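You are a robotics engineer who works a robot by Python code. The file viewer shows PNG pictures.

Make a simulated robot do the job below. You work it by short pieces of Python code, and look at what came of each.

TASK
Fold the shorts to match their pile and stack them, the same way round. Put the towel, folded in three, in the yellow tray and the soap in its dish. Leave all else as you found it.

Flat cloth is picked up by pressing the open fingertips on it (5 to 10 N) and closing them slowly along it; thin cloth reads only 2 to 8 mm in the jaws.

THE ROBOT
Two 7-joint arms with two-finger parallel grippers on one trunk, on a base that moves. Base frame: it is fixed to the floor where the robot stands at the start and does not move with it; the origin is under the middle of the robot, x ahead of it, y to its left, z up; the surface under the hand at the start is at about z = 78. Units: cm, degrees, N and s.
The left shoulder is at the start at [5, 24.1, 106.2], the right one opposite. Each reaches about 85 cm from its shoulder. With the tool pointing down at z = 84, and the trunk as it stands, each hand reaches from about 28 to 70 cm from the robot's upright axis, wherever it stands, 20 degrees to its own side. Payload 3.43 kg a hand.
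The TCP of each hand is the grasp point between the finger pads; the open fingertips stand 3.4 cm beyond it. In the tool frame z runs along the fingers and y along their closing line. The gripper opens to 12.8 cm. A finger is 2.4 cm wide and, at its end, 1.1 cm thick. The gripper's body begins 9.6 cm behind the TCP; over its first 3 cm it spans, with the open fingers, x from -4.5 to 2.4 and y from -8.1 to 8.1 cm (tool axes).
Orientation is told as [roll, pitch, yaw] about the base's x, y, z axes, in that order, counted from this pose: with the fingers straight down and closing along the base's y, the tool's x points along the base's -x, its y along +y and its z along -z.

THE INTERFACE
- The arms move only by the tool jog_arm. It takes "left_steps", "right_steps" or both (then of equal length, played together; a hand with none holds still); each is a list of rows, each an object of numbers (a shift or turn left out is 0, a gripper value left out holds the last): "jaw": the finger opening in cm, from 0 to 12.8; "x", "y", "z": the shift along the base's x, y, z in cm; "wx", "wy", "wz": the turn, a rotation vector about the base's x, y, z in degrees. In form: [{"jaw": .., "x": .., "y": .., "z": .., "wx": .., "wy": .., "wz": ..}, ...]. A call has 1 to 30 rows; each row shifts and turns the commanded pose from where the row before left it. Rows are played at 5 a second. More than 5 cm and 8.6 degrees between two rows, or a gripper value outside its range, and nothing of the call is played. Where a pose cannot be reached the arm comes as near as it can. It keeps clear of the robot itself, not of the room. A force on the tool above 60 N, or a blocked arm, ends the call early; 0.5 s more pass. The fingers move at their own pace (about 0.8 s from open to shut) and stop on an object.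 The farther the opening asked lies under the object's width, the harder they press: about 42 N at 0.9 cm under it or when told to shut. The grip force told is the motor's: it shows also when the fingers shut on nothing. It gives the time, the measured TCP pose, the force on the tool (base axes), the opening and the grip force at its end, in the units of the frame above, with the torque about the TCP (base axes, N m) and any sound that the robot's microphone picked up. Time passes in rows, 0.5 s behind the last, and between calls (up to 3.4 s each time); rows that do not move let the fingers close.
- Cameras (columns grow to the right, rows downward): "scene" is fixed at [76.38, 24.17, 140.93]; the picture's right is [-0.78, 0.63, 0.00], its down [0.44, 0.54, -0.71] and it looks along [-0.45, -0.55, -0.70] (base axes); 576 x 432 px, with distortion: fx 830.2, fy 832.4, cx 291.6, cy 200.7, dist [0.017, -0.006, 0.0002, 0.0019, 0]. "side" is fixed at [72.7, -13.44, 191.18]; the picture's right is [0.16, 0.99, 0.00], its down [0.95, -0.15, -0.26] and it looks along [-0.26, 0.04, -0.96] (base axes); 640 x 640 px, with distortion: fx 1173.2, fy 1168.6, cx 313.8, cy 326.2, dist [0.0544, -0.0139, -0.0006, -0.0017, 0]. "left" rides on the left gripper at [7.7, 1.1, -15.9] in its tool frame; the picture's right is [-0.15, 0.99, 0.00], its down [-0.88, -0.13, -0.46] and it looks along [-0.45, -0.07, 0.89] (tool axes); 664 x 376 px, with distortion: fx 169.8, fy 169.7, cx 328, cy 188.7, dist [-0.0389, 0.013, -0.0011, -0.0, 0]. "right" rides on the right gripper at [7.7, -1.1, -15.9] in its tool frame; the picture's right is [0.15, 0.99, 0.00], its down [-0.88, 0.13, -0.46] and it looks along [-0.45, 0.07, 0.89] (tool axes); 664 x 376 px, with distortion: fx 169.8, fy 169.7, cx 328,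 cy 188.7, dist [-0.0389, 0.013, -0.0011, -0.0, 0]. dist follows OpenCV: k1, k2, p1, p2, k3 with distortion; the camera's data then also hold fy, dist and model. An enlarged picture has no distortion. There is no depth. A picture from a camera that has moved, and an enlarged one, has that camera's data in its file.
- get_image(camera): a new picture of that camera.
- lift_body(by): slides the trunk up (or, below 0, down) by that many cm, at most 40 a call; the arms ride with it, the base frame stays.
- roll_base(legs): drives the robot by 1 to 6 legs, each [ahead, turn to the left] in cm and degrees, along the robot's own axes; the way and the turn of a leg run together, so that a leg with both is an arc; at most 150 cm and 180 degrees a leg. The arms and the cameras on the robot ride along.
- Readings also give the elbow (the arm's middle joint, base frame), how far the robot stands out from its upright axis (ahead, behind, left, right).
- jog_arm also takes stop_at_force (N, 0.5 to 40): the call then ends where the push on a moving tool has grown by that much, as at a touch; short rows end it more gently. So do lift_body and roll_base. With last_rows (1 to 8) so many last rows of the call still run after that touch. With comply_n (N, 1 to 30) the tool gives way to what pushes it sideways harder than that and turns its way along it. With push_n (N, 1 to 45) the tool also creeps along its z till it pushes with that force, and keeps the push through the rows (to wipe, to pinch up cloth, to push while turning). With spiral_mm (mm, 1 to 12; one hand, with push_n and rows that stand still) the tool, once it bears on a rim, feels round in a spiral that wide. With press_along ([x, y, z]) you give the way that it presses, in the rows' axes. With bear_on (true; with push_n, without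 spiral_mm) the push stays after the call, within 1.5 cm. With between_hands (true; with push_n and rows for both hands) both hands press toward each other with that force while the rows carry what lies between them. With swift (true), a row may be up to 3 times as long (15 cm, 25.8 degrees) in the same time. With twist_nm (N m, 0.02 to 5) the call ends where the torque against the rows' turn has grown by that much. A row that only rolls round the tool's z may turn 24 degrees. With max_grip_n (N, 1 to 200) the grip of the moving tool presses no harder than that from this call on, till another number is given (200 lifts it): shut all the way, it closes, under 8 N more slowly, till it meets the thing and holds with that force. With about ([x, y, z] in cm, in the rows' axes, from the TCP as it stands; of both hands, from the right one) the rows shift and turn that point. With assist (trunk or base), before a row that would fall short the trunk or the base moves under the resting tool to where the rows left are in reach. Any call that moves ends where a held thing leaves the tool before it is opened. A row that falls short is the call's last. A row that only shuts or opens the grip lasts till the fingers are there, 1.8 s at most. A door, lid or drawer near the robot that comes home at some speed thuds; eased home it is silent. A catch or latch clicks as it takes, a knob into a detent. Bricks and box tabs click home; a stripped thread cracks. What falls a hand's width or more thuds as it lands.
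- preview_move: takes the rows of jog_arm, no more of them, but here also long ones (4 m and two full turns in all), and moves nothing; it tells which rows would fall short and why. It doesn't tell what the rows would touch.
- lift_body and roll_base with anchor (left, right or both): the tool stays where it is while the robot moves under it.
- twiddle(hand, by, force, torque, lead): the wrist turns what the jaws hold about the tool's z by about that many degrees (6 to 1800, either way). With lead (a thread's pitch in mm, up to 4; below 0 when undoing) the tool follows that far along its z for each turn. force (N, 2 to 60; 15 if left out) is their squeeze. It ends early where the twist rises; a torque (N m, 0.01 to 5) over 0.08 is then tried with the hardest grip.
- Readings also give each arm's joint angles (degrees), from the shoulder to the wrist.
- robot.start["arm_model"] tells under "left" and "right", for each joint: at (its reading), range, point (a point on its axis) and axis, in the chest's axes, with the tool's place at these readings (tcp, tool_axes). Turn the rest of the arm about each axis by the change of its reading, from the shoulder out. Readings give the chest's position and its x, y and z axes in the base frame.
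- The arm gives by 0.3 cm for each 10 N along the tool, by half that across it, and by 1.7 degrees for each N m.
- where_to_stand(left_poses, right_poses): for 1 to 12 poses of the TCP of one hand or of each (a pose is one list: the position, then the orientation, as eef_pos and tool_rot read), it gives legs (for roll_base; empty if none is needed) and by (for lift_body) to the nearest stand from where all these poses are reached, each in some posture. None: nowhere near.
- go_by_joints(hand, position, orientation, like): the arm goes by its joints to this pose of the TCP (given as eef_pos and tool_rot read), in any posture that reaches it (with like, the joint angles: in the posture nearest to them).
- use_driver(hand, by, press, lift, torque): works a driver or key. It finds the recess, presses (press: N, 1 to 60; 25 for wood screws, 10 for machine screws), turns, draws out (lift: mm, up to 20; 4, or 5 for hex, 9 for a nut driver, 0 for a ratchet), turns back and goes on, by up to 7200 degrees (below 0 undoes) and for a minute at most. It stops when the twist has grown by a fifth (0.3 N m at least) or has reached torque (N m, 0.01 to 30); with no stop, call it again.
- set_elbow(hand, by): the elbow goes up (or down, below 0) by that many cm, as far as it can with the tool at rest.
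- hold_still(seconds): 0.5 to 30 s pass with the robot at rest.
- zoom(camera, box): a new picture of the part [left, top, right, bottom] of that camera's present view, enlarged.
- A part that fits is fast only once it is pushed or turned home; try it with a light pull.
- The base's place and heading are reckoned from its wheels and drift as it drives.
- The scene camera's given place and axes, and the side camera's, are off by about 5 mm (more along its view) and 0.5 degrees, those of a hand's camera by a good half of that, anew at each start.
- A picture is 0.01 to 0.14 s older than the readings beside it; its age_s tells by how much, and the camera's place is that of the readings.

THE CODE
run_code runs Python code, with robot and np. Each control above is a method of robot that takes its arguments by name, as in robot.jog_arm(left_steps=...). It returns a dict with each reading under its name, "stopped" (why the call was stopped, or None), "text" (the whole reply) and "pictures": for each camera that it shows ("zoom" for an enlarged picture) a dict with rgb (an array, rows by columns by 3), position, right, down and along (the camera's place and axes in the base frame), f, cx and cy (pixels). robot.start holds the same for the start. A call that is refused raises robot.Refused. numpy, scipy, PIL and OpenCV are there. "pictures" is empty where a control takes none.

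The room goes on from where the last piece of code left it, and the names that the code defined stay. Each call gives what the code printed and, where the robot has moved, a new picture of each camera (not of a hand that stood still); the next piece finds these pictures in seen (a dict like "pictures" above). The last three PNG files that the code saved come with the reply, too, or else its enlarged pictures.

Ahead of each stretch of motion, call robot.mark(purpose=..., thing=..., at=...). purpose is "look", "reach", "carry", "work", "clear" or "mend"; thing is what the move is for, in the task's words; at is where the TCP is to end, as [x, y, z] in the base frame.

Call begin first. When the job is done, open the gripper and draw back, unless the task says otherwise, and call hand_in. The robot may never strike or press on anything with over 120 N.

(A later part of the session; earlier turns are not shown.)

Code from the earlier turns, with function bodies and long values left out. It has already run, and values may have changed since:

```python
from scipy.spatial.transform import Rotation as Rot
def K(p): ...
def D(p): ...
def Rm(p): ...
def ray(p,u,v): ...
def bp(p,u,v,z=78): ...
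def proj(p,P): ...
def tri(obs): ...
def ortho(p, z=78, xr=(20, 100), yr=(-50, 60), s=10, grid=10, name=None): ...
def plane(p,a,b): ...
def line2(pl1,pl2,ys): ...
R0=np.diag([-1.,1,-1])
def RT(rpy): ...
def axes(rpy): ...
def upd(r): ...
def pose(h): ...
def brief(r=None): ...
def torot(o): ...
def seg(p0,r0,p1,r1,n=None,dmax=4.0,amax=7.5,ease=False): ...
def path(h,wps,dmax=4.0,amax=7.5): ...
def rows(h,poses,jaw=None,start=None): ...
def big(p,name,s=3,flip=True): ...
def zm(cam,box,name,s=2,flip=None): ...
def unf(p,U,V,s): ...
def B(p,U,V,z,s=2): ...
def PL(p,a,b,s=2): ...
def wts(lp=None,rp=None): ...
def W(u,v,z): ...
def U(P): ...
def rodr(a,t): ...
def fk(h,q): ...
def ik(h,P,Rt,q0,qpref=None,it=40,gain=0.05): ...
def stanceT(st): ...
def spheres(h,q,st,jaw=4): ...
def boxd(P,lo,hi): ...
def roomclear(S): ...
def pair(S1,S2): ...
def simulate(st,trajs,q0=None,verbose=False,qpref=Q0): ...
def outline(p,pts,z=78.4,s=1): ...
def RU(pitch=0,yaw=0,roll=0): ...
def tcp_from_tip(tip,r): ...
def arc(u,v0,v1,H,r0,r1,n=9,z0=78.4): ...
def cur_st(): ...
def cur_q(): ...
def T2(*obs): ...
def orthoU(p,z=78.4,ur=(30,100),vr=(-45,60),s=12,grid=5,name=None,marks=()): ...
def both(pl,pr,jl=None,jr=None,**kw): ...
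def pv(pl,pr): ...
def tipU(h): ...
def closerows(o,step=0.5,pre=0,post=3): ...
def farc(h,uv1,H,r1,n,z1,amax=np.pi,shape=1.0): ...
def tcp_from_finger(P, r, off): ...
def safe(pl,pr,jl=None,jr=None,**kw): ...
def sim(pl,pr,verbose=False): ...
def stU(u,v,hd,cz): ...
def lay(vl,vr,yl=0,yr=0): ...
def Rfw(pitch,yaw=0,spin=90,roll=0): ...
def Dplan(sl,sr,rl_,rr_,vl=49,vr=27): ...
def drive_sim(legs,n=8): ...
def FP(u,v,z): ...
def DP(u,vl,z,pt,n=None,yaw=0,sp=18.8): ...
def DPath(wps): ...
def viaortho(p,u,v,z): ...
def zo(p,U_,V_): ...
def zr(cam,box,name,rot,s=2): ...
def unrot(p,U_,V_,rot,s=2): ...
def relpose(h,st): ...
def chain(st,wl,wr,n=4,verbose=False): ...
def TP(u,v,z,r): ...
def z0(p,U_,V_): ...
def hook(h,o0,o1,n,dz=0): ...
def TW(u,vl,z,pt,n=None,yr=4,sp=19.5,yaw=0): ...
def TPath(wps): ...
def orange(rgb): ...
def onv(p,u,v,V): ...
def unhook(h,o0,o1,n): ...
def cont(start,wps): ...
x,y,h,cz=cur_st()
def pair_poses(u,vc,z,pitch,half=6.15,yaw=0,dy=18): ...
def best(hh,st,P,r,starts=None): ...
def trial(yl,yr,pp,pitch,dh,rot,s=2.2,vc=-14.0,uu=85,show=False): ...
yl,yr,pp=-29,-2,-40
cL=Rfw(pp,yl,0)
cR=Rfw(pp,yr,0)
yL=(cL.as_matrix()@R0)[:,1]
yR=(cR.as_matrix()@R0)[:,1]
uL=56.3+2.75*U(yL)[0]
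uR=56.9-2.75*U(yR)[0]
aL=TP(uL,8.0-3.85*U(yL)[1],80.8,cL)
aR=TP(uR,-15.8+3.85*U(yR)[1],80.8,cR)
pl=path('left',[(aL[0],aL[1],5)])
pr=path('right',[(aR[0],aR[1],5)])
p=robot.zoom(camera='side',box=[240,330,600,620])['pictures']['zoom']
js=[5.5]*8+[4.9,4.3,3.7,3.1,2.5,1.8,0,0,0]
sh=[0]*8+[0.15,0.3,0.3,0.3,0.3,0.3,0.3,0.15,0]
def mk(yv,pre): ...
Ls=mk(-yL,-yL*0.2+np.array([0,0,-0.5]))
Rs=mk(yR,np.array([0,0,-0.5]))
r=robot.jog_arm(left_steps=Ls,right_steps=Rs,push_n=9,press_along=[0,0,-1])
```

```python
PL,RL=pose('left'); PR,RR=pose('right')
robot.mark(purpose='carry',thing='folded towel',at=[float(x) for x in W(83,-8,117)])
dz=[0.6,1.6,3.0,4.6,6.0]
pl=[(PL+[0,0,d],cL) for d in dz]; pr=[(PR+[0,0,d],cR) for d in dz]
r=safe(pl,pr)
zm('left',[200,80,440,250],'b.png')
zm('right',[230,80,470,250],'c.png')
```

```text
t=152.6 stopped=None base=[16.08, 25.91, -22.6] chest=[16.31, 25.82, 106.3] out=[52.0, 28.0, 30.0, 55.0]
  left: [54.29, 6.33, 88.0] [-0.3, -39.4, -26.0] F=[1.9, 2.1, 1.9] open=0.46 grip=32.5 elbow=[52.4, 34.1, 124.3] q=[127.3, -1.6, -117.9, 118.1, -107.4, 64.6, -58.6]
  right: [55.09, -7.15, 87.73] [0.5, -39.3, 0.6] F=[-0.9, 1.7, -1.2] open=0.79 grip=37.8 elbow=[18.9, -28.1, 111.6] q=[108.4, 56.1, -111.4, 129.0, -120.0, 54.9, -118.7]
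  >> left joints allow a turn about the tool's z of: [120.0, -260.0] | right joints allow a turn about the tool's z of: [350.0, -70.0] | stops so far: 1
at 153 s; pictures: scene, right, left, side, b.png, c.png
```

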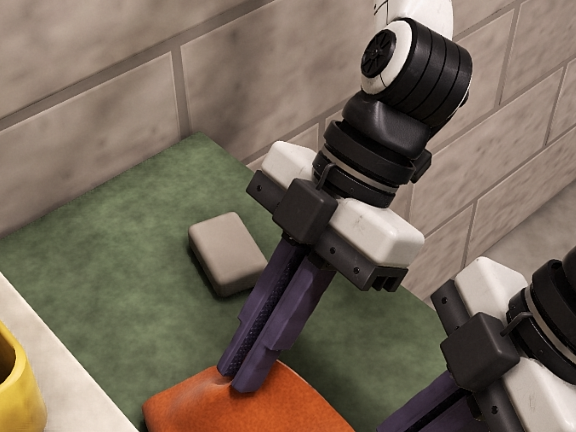

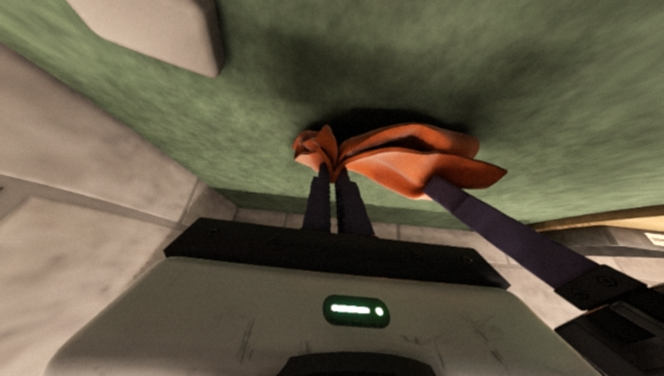

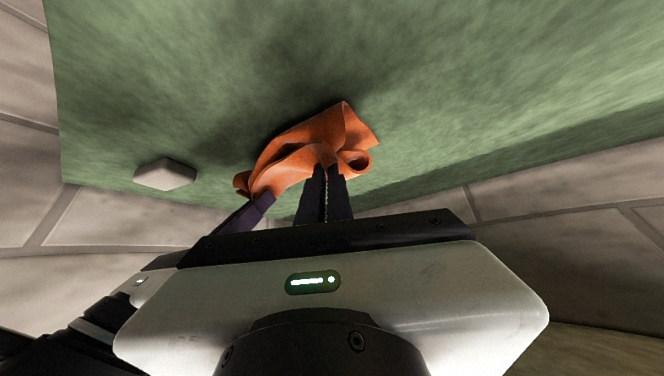

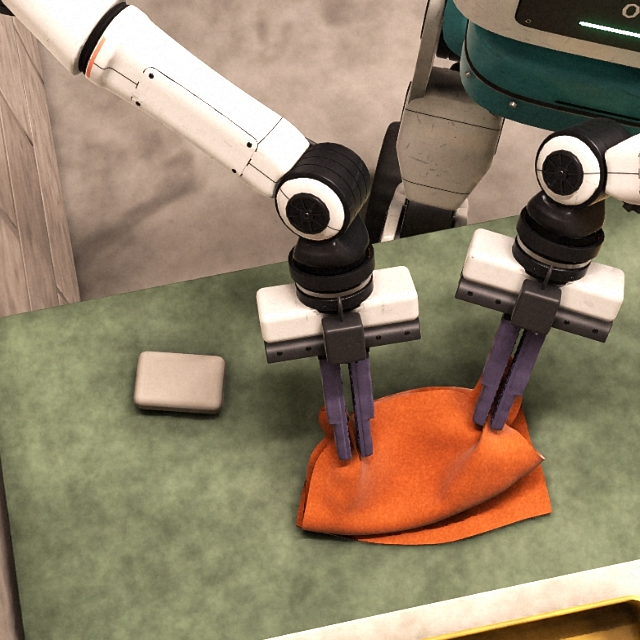

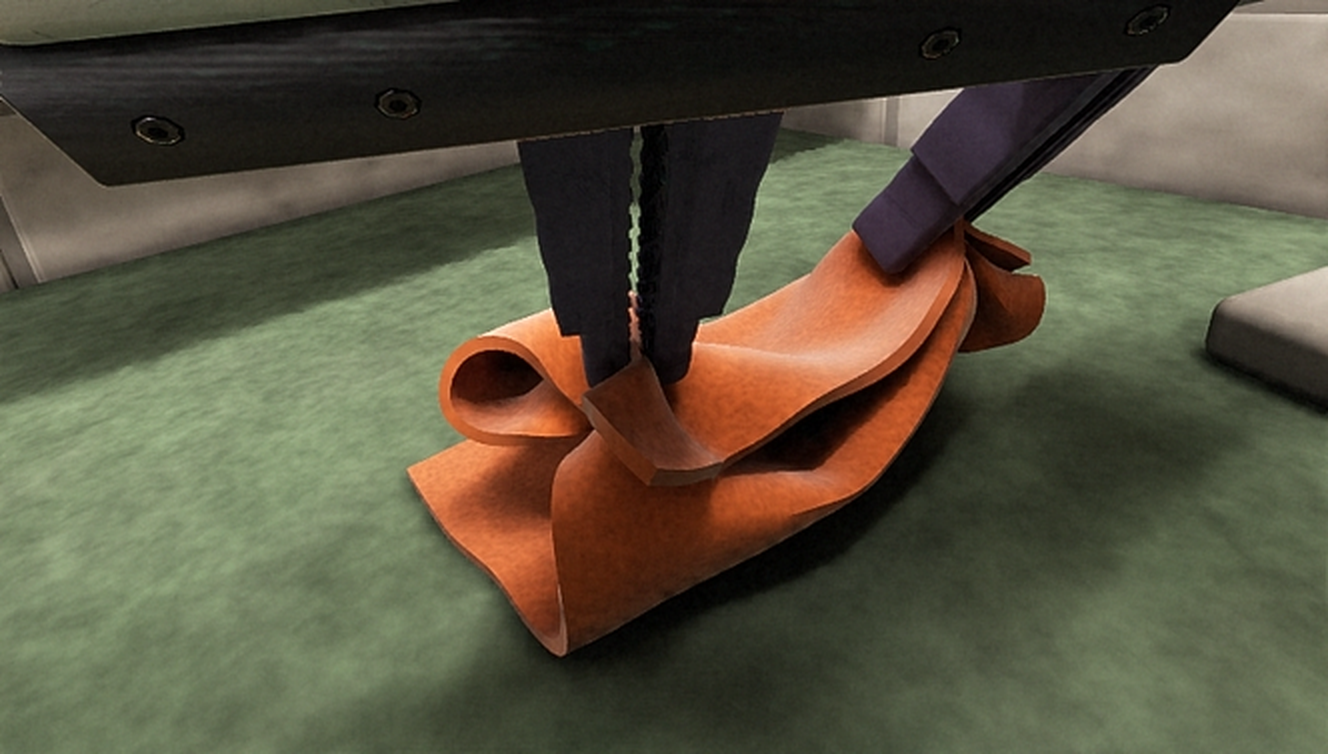

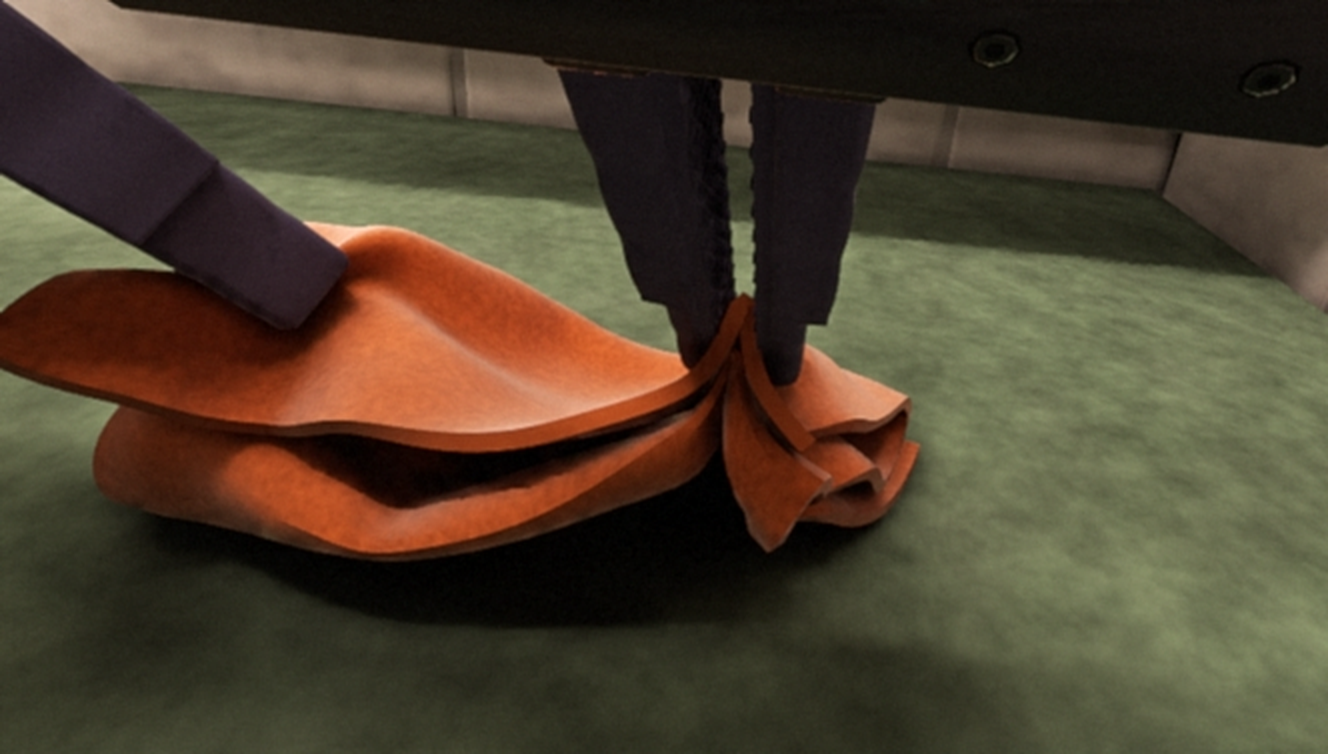

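```python
robot.mark(purpose='mend',thing='folded towel',at=[float(x) for x in PL])
dz=[4.2,2.6,1.3,0.5,0.1]
pl=[(PL+[0,0,d],cL) for d in dz]; pr=[(PR+[0,0,d+0.1],cR) for d in dz]
r=safe(pl,pr)
js=[0.5,0.5,1.4,2.1,2.8,3.5,4.2,4.9,5.5,5.5,5.5]
sh=[0,0,0.15,0.35,0.35,0.35,0.35,0.35,0.3,0.15,0]
Ls=[dict(x=float(yL[0]*s),y=float(yL[1]*s),jaw=float(j)) for j,s in zip(js,sh)]
for k in (0,1): Ls[k].pop('jaw')
r=robot.jog_arm(left_steps=Ls,push_n=6,press_along=[0,0,-1]); brief(r)
print(tipU('left'),tipU('right'))
p=robot.zoom(camera='side',box=[240,330,600,620])['pictures']['zoom']
orthoU(p,79.1,(45,72),(-25,15),24,5,'a.png')
zm('left',[200,80,440,250],'b.png')
zm('right',[300,80,540,250],'c.png')
```

```text
t=154.0 stopped=None base=[16.08, 25.91, -22.6] chest=[16.26, 25.84, 106.45] out=[52.0, 28.0, 30.0, 55.0]
  left: [54.44, 6.35, 82.52] [-0.6, -40.3, -25.8] F=[0.1, 0.4, 6.9] open=0.46 grip=32.3 elbow=[53.3, 31.4, 121.0] q=[120.3, -5.8, -123.8, 117.3, -117.5, 64.6, -50.2]
  right: [55.31, -7.25, 82.65] [-0.3, -40.2, 1.1] F=[-1.3, 0.8, 3.3] open=0.79 grip=37.5 elbow=[20.1, -28.1, 109.3] q=[101.1, 54.7, -115.1, 127.9, -133.4, 51.6, -112.4]
  >> left joints allow a turn about the tool's z of: [50.0, -270.0] | right joints allow a turn about the tool's z of: [350.0, -80.0] | stops so far: 1
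t=156.8 stopped=None base=[16.08, 25.91, -22.6] chest=[16.26, 25.83, 106.43] out=[52.0, 28.0, 30.0, 55.0]
  left: [55.43, 8.39, 82.27] [-0.6, -40.4, -26.1] F=[-1.8, -0.8, 5.9] open=5.47 grip=0.9 elbow=[54.1, 33.0, 121.2] q=[120.7, -2.5, -125.9, 120.9, -120.8, 64.1, -49.1]
  right: [55.32, -7.23, 82.62] [-0.2, -40.2, 1.0] F=[-1.4, 1.3, 3.5] open=0.79 grip=37.4 elbow=[20.1, -28.1, 109.3] q=[101.0, 54.6, -115.0, 127.8, -133.4, 51.6, -112.4]
  >> left joints allow a turn about the tool's z of: [70.0, -270.0] | stops so far: 1
[57.69  4.58 79.68] [ 57.09 -10.    80.02]
at 157 s; pictures: scene, right, left, side, a.png, b.png, c.png
```

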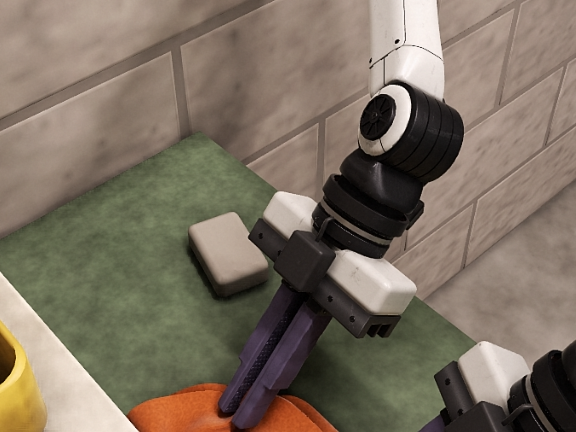

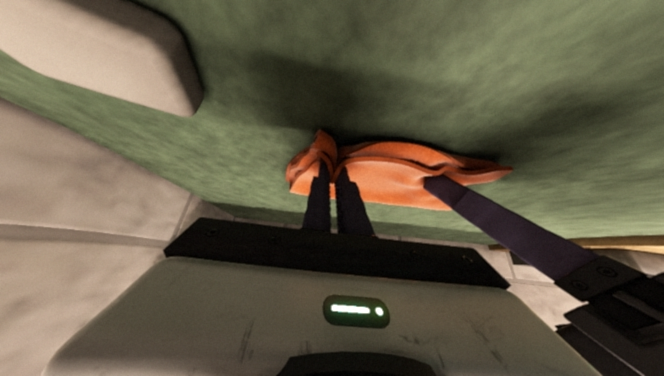

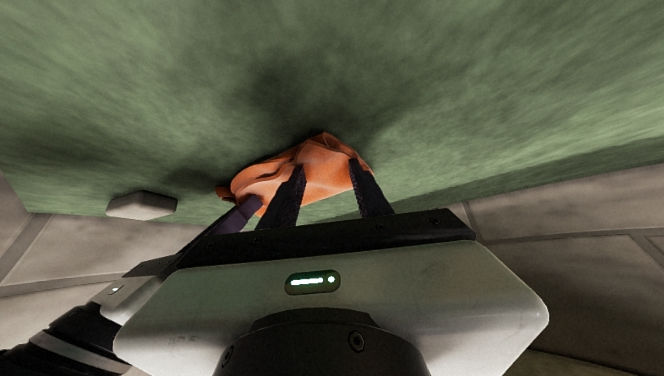

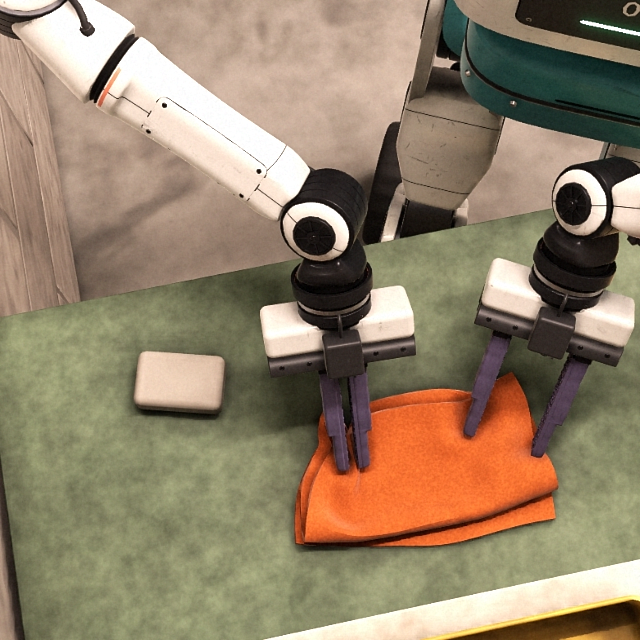

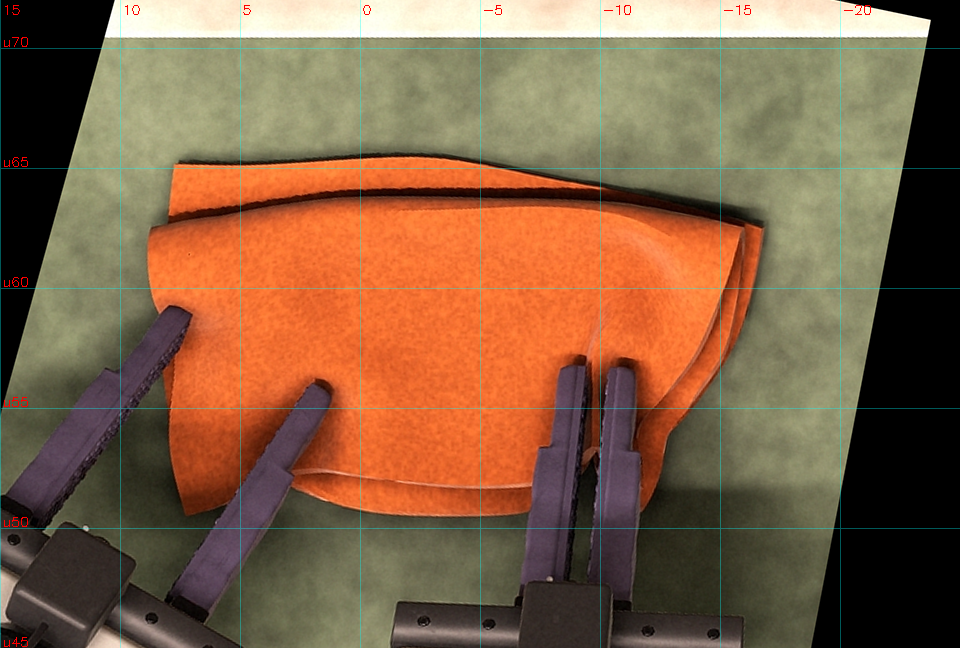

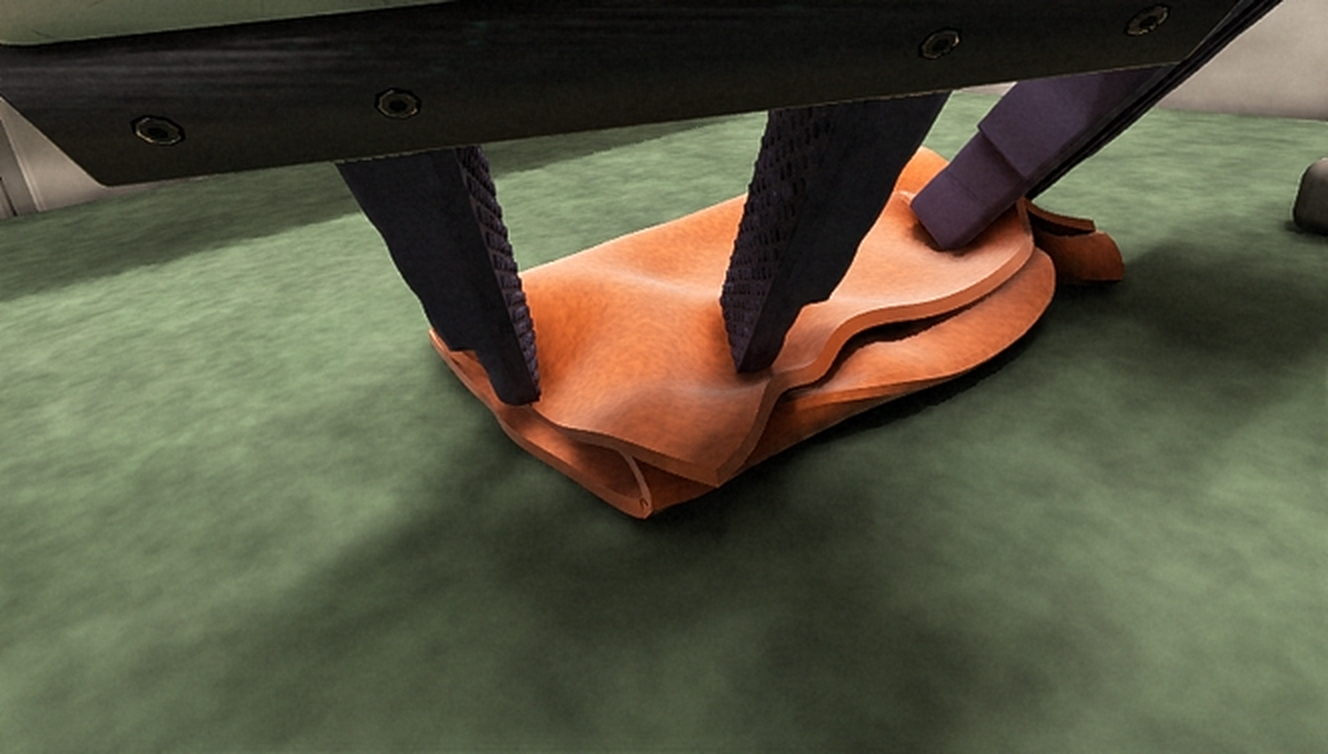

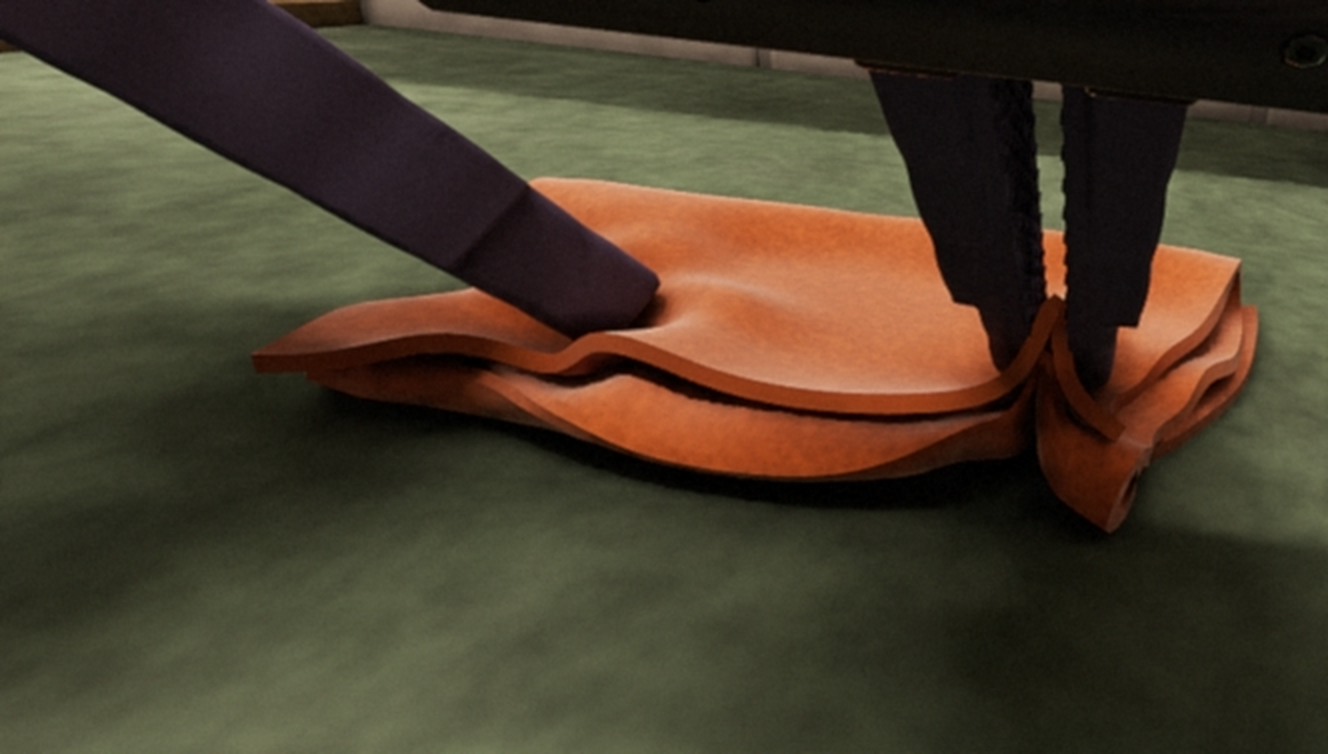

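```python
t0=TP(57.9,4.3,81.2,cL); t1=TP(58.4,3.2,81.2,cL); t2=TP(58.4,3.1,80.3,cL)
pl=[t0,t1,t2]
fin=(t2[0]-yL*2.0+[0,0,-0.6],cL)
print(pv(pl+[fin],None)); print(sim(pl+[fin],None))
robot.mark(purpose='mend',thing='folded towel',at=[float(x) for x in fin[0]])
r=safe(pl,None,5.7,None)
js=[5.7]*7+[5.1,4.5,3.9,3.3,2.6,1.9,0,0,0]
sh=[0]*7+[0.1,0.3,0.3,0.3,0.3,0.3,0.3,0.1,0]
Ls=[dict(x=float(-yL[0]*s),y=float(-yL[1]*s),jaw=float(j)) for j,s in zip(js,sh)]
p=robot.zoom(camera='side',box=[240,330,600,620])['pictures']['zoom']
orthoU(p,79.1,(45,72),(-25,15),24,5,'a.png')
zm('left',[200,80,440,250],'b.png')
```

```text
every row is in reach
{'lerr': 0.0, 'lshelf': 7.4, 'lwall': 43.3, 'lq4': 113.3, 'llim': 22.3, 'rerr': 0.0, 'rshelf': 25.9, 'rwall': 9.3, 'rq4': 127.4, 'rlim': 31.1, 'pair': 0.3}
t=158.1 stopped=None base=[16.08, 25.91, -22.6] chest=[16.28, 25.83, 106.43] out=[52.0, 28.0, 30.0, 55.0]
  left: [56.23, 7.03, 82.81] [0.3, -39.8, -26.2] F=[-1.3, 1.3, 3.8] open=5.47 grip=0.1 elbow=[53.9, 32.7, 121.2] q=[120.7, -3.1, -125.0, 117.0, -117.2, 63.0, -53.4]
  right: [55.33, -7.23, 82.61] [-0.2, -40.2, 1.1] F=[-1.0, 1.1, 3.0] open=0.79 grip=37.3 elbow=[20.1, -28.1, 109.3] q=[101.0, 54.6, -115.0, 127.9, -133.4, 51.6, -112.4]
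  >> left joints allow a turn about the tool's z of: [70.0, -280.0] | stops so far: 1
at 158 s; pictures: scene, left, side, a.png, b.png
```

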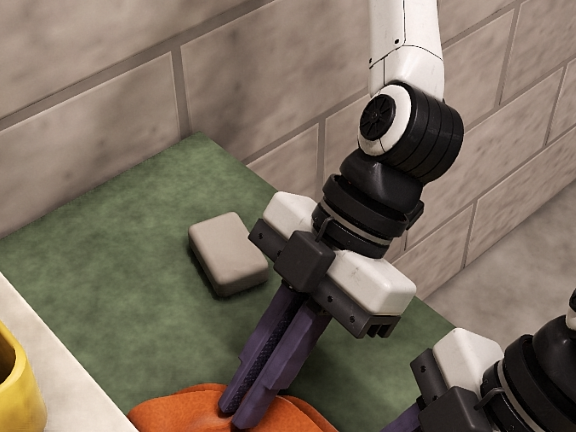

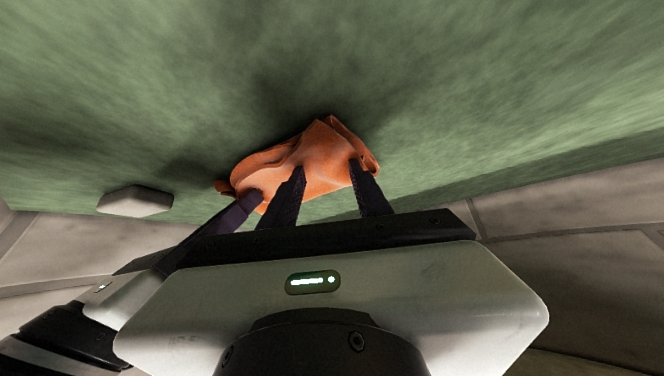

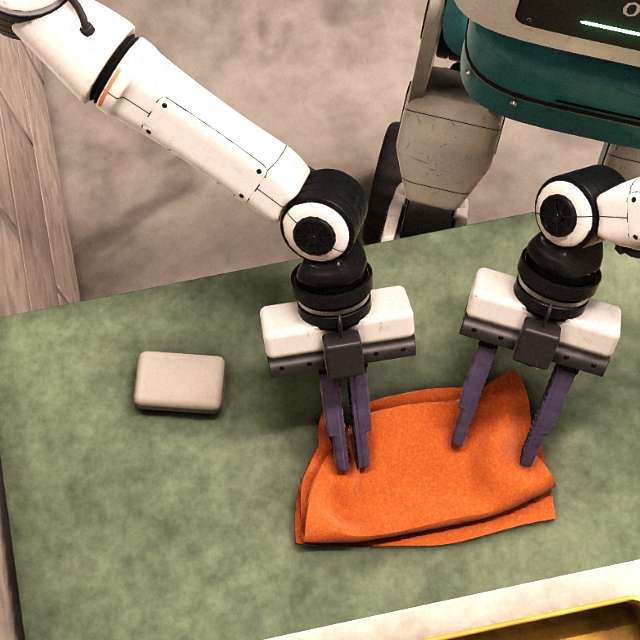

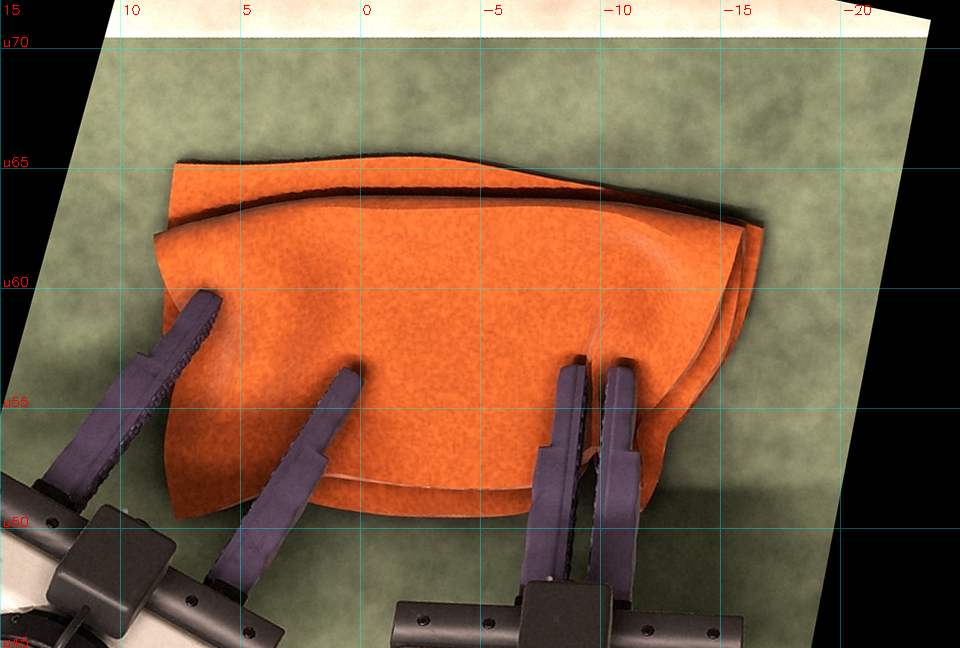

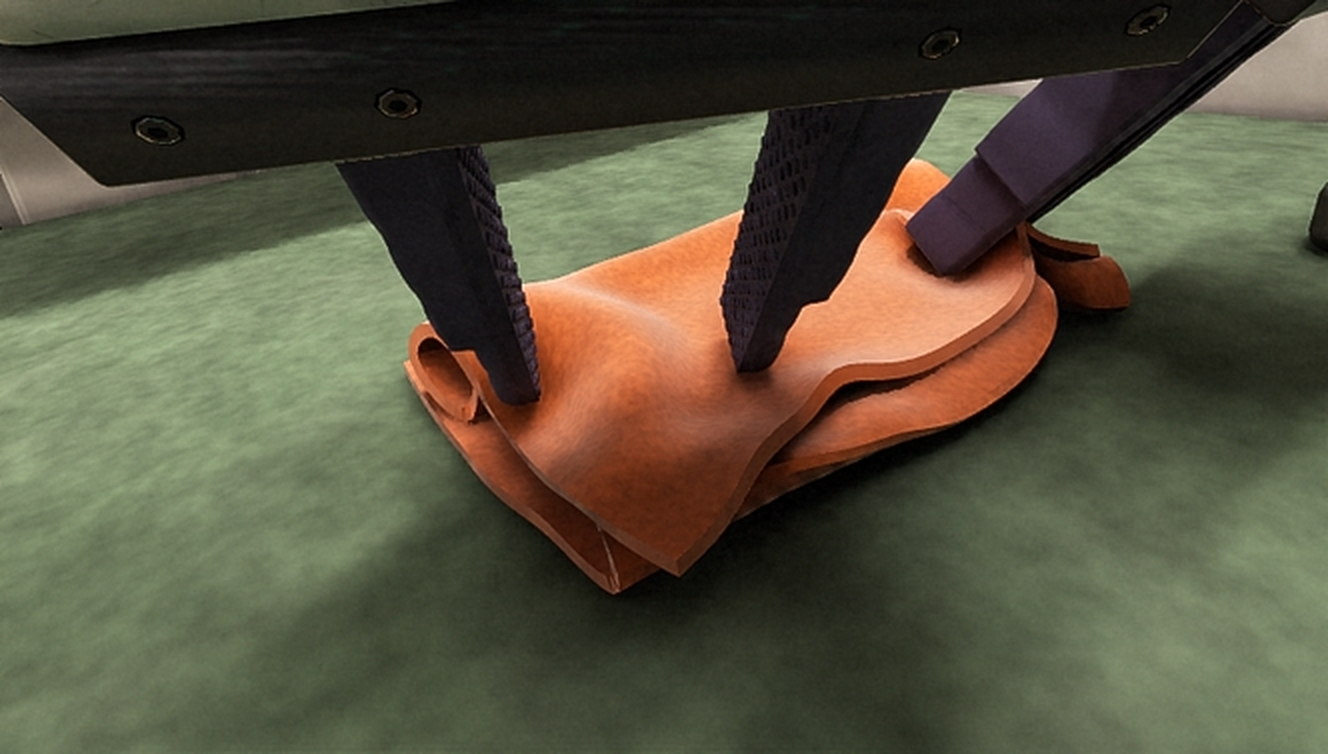

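```python
zm('left',[290,100,400,185],'b.png')
zm('right',[400,120,540,220],'c.png')
p=robot.zoom(camera='side',box=[440,350,590,560])['pictures']['zoom']
big(p,'a.png',2,True)
```

```text
at 158 s; pictures: b.png, c.png, a.png
```

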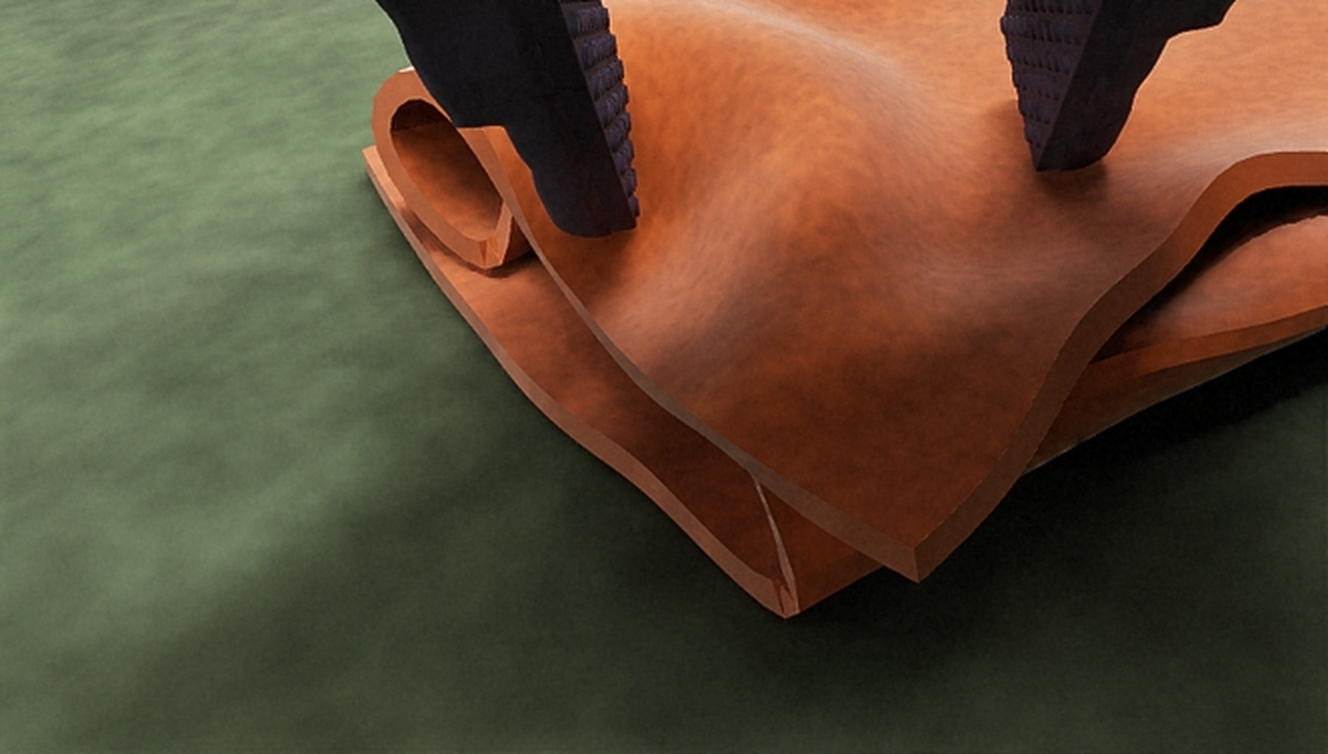

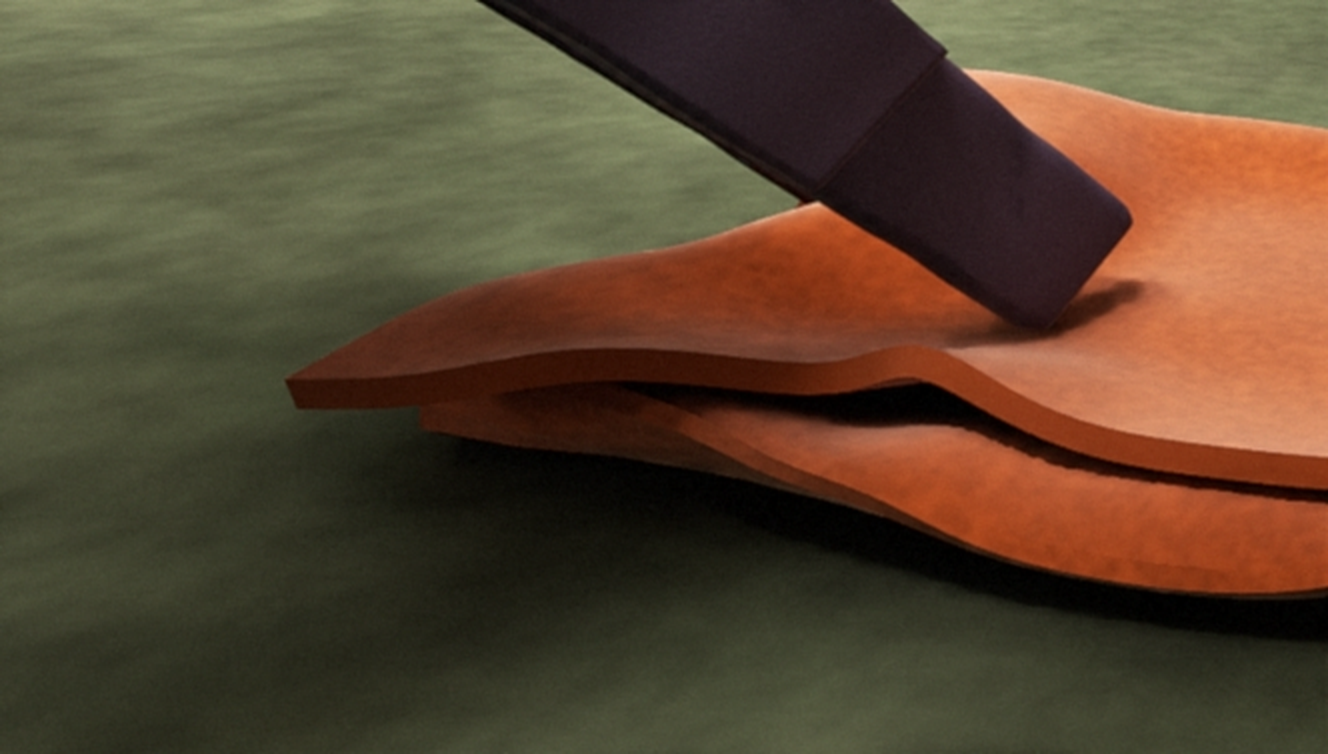

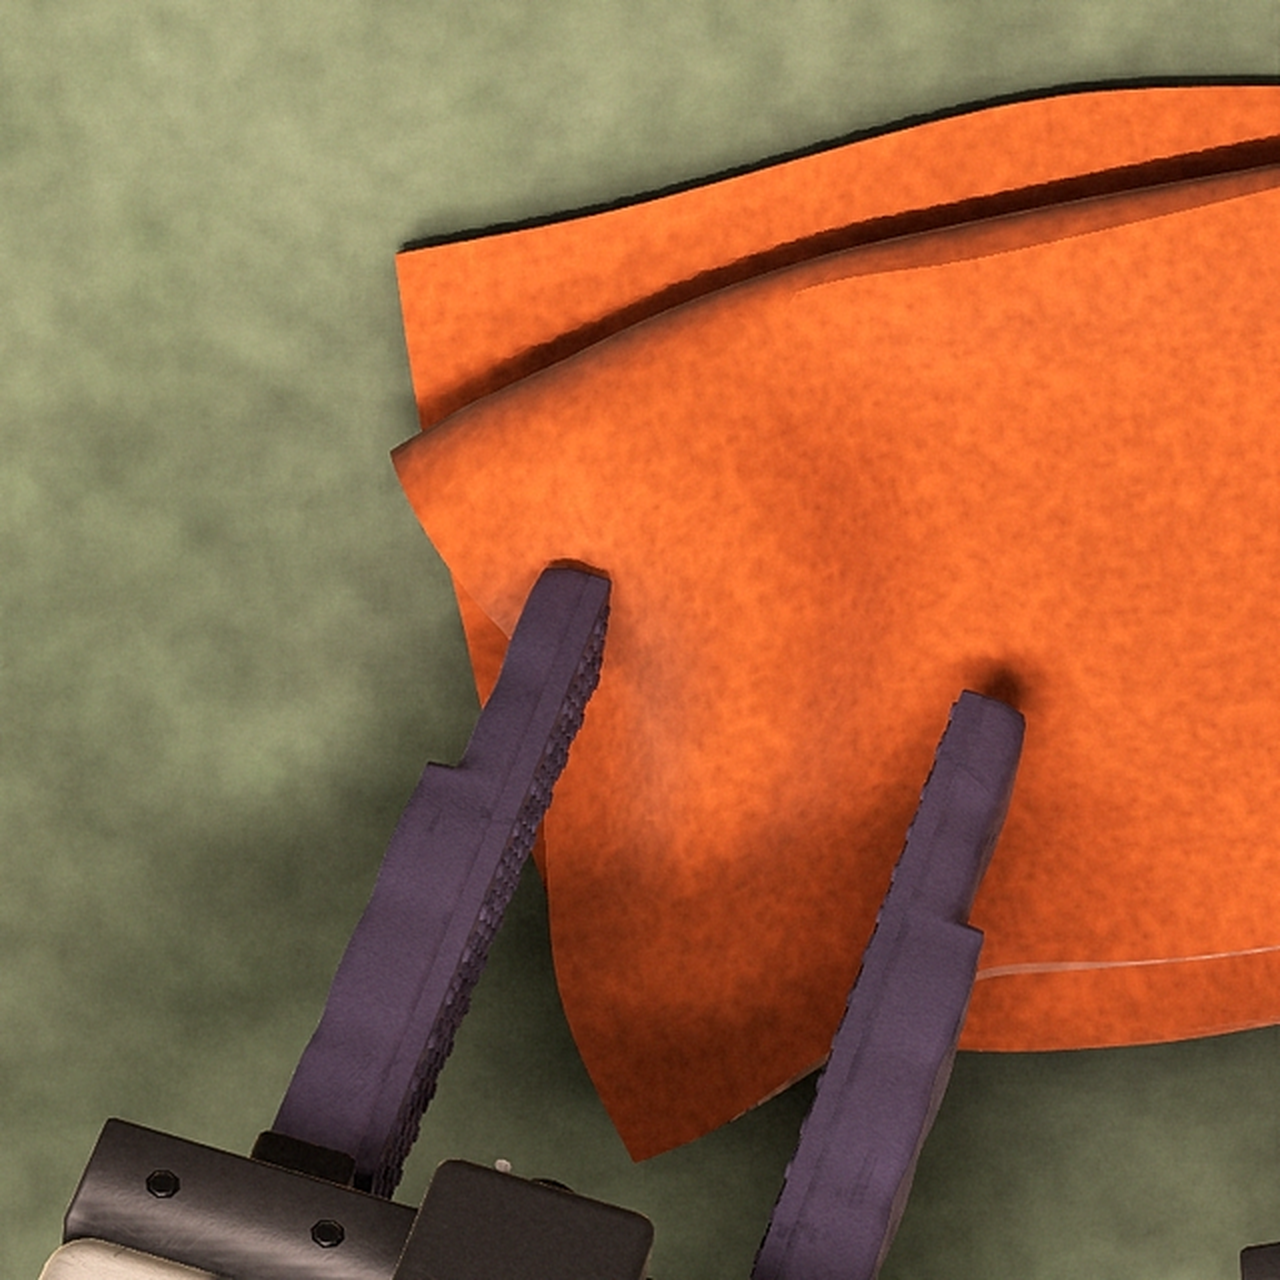

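```python
cL=Rfw(-40,-35,0); yL=(cL.as_matrix()@R0)[:,1]
c1=Rfw(-40,-31,0); c2=Rfw(-40,-34,0)
pl=[TP(58.3,3.1,81.9,c1),TP(58.1,2.5,82.1,c2),TP(58.1,2.35,81.2,cL),TP(58.1,2.35,80.3,cL)]
fin=(pl[-1][0]-yL*2.0+[0,0,-0.6],cL)
print(pv(pl+[fin],None)); print(sim(pl+[fin],None))
r=safe(pl,None)
js=[5.5]*7+[4.9,4.3,3.7,3.1,2.5,1.8,0,0,0]
sh=[0]*7+[0.15,0.3,0.3,0.3,0.3,0.3,0.3,0.05,0]
Ls=[dict(x=float(-yL[0]*s),y=float(-yL[1]*s),jaw=float(j)) for j,s in zip(js,sh)]
t=robot.preview_move(left_steps=Ls)['text']; print(t[:200])
assert 'every row' in t
r=robot.jog_arm(left_steps=Ls,push_n=11,press_along=[0,0,-1]); brief(r)
print(tipU('left'),tipU('right'))
p=robot.zoom(camera='side',box=[240,330,600,620])['pictures']['zoom']
orthoU(p,79.1,(45,72),(-25,15),24,5,'a.png')
zm('left',[240,90,420,220],'b.png')
zm('right',[300,80,540,250],'c.png')
```

```text
every row is in reach
{'lerr': 0.0, 'lshelf': 6.5, 'lwall': 43.8, 'lq4': 115.0, 'llim': 24.7, 'rerr': 0.0, 'rshelf': 25.9, 'rwall': 9.3, 'rq4': 127.3, 'rlim': 31.1, 'pair': 0.9}
t=159.9 stopped=None base=[16.08, 25.91, -22.6] chest=[16.28, 25.83, 106.43] out=[52.0, 28.0, 30.0, 55.0]
  left: [56.02, 6.35, 82.85] [-0.1, -40.0, -32.2] F=[-0.3, 0.6, 4.3] open=5.76 grip=0.0 elbow=[54.5, 33.6, 121.2] q=[120.6, -1.2, -125.5, 118.3, -121.5, 59.8, -56.8]
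  right: [55.33, -7.22, 82.61] [-0.2, -40.2, 1.1] F=[-1.1, 1.2, 3.2] open=0.79 grip=37.0 elbow=[20.1, -28.1, 109.3] q=[101.0, 54.6, -115.0, 127.8, -133.4, 51.6, -112.4]
  >> left joints allow a turn about the tool's z of: [70.0, -280.0] | stops so far: 1
every row is in reach
t=163.4 stopped=None base=[16.08, 25.91, -22.6] chest=[16.25, 25.87, 106.43] out=[52.0, 28.0, 30.0, 55.0]
  left: [55.11, 4.71, 82.36] [0.9, -40.4, -32.7] F=[3.2, 5.4, 11.1] open=0.82 grip=28.4 elbow=[53.8, 31.6, 120.4] q=[119.1, -5.0, -124.4, 115.0, -120.0, 61.4, -56.8]
  right: [55.32, -7.21, 82.62] [-0.3, -40.2, 1.1] F=[-0.8, 1.2, 2.9] open=0.79 grip=37.9 elbow=[20.1, -28.1, 109.3] q=[101.0, 54.6, -115.0, 127.8, -133.4, 51.6, -112.3]
  >> left joints allow a turn about the tool's z of: [60.0, -280.0] | stops so far: 1
[57.1   0.78 79.77] [57.09 -9.99 80.02]
at 163 s; pictures: scene, left, side, a.png, b.png, c.png
```

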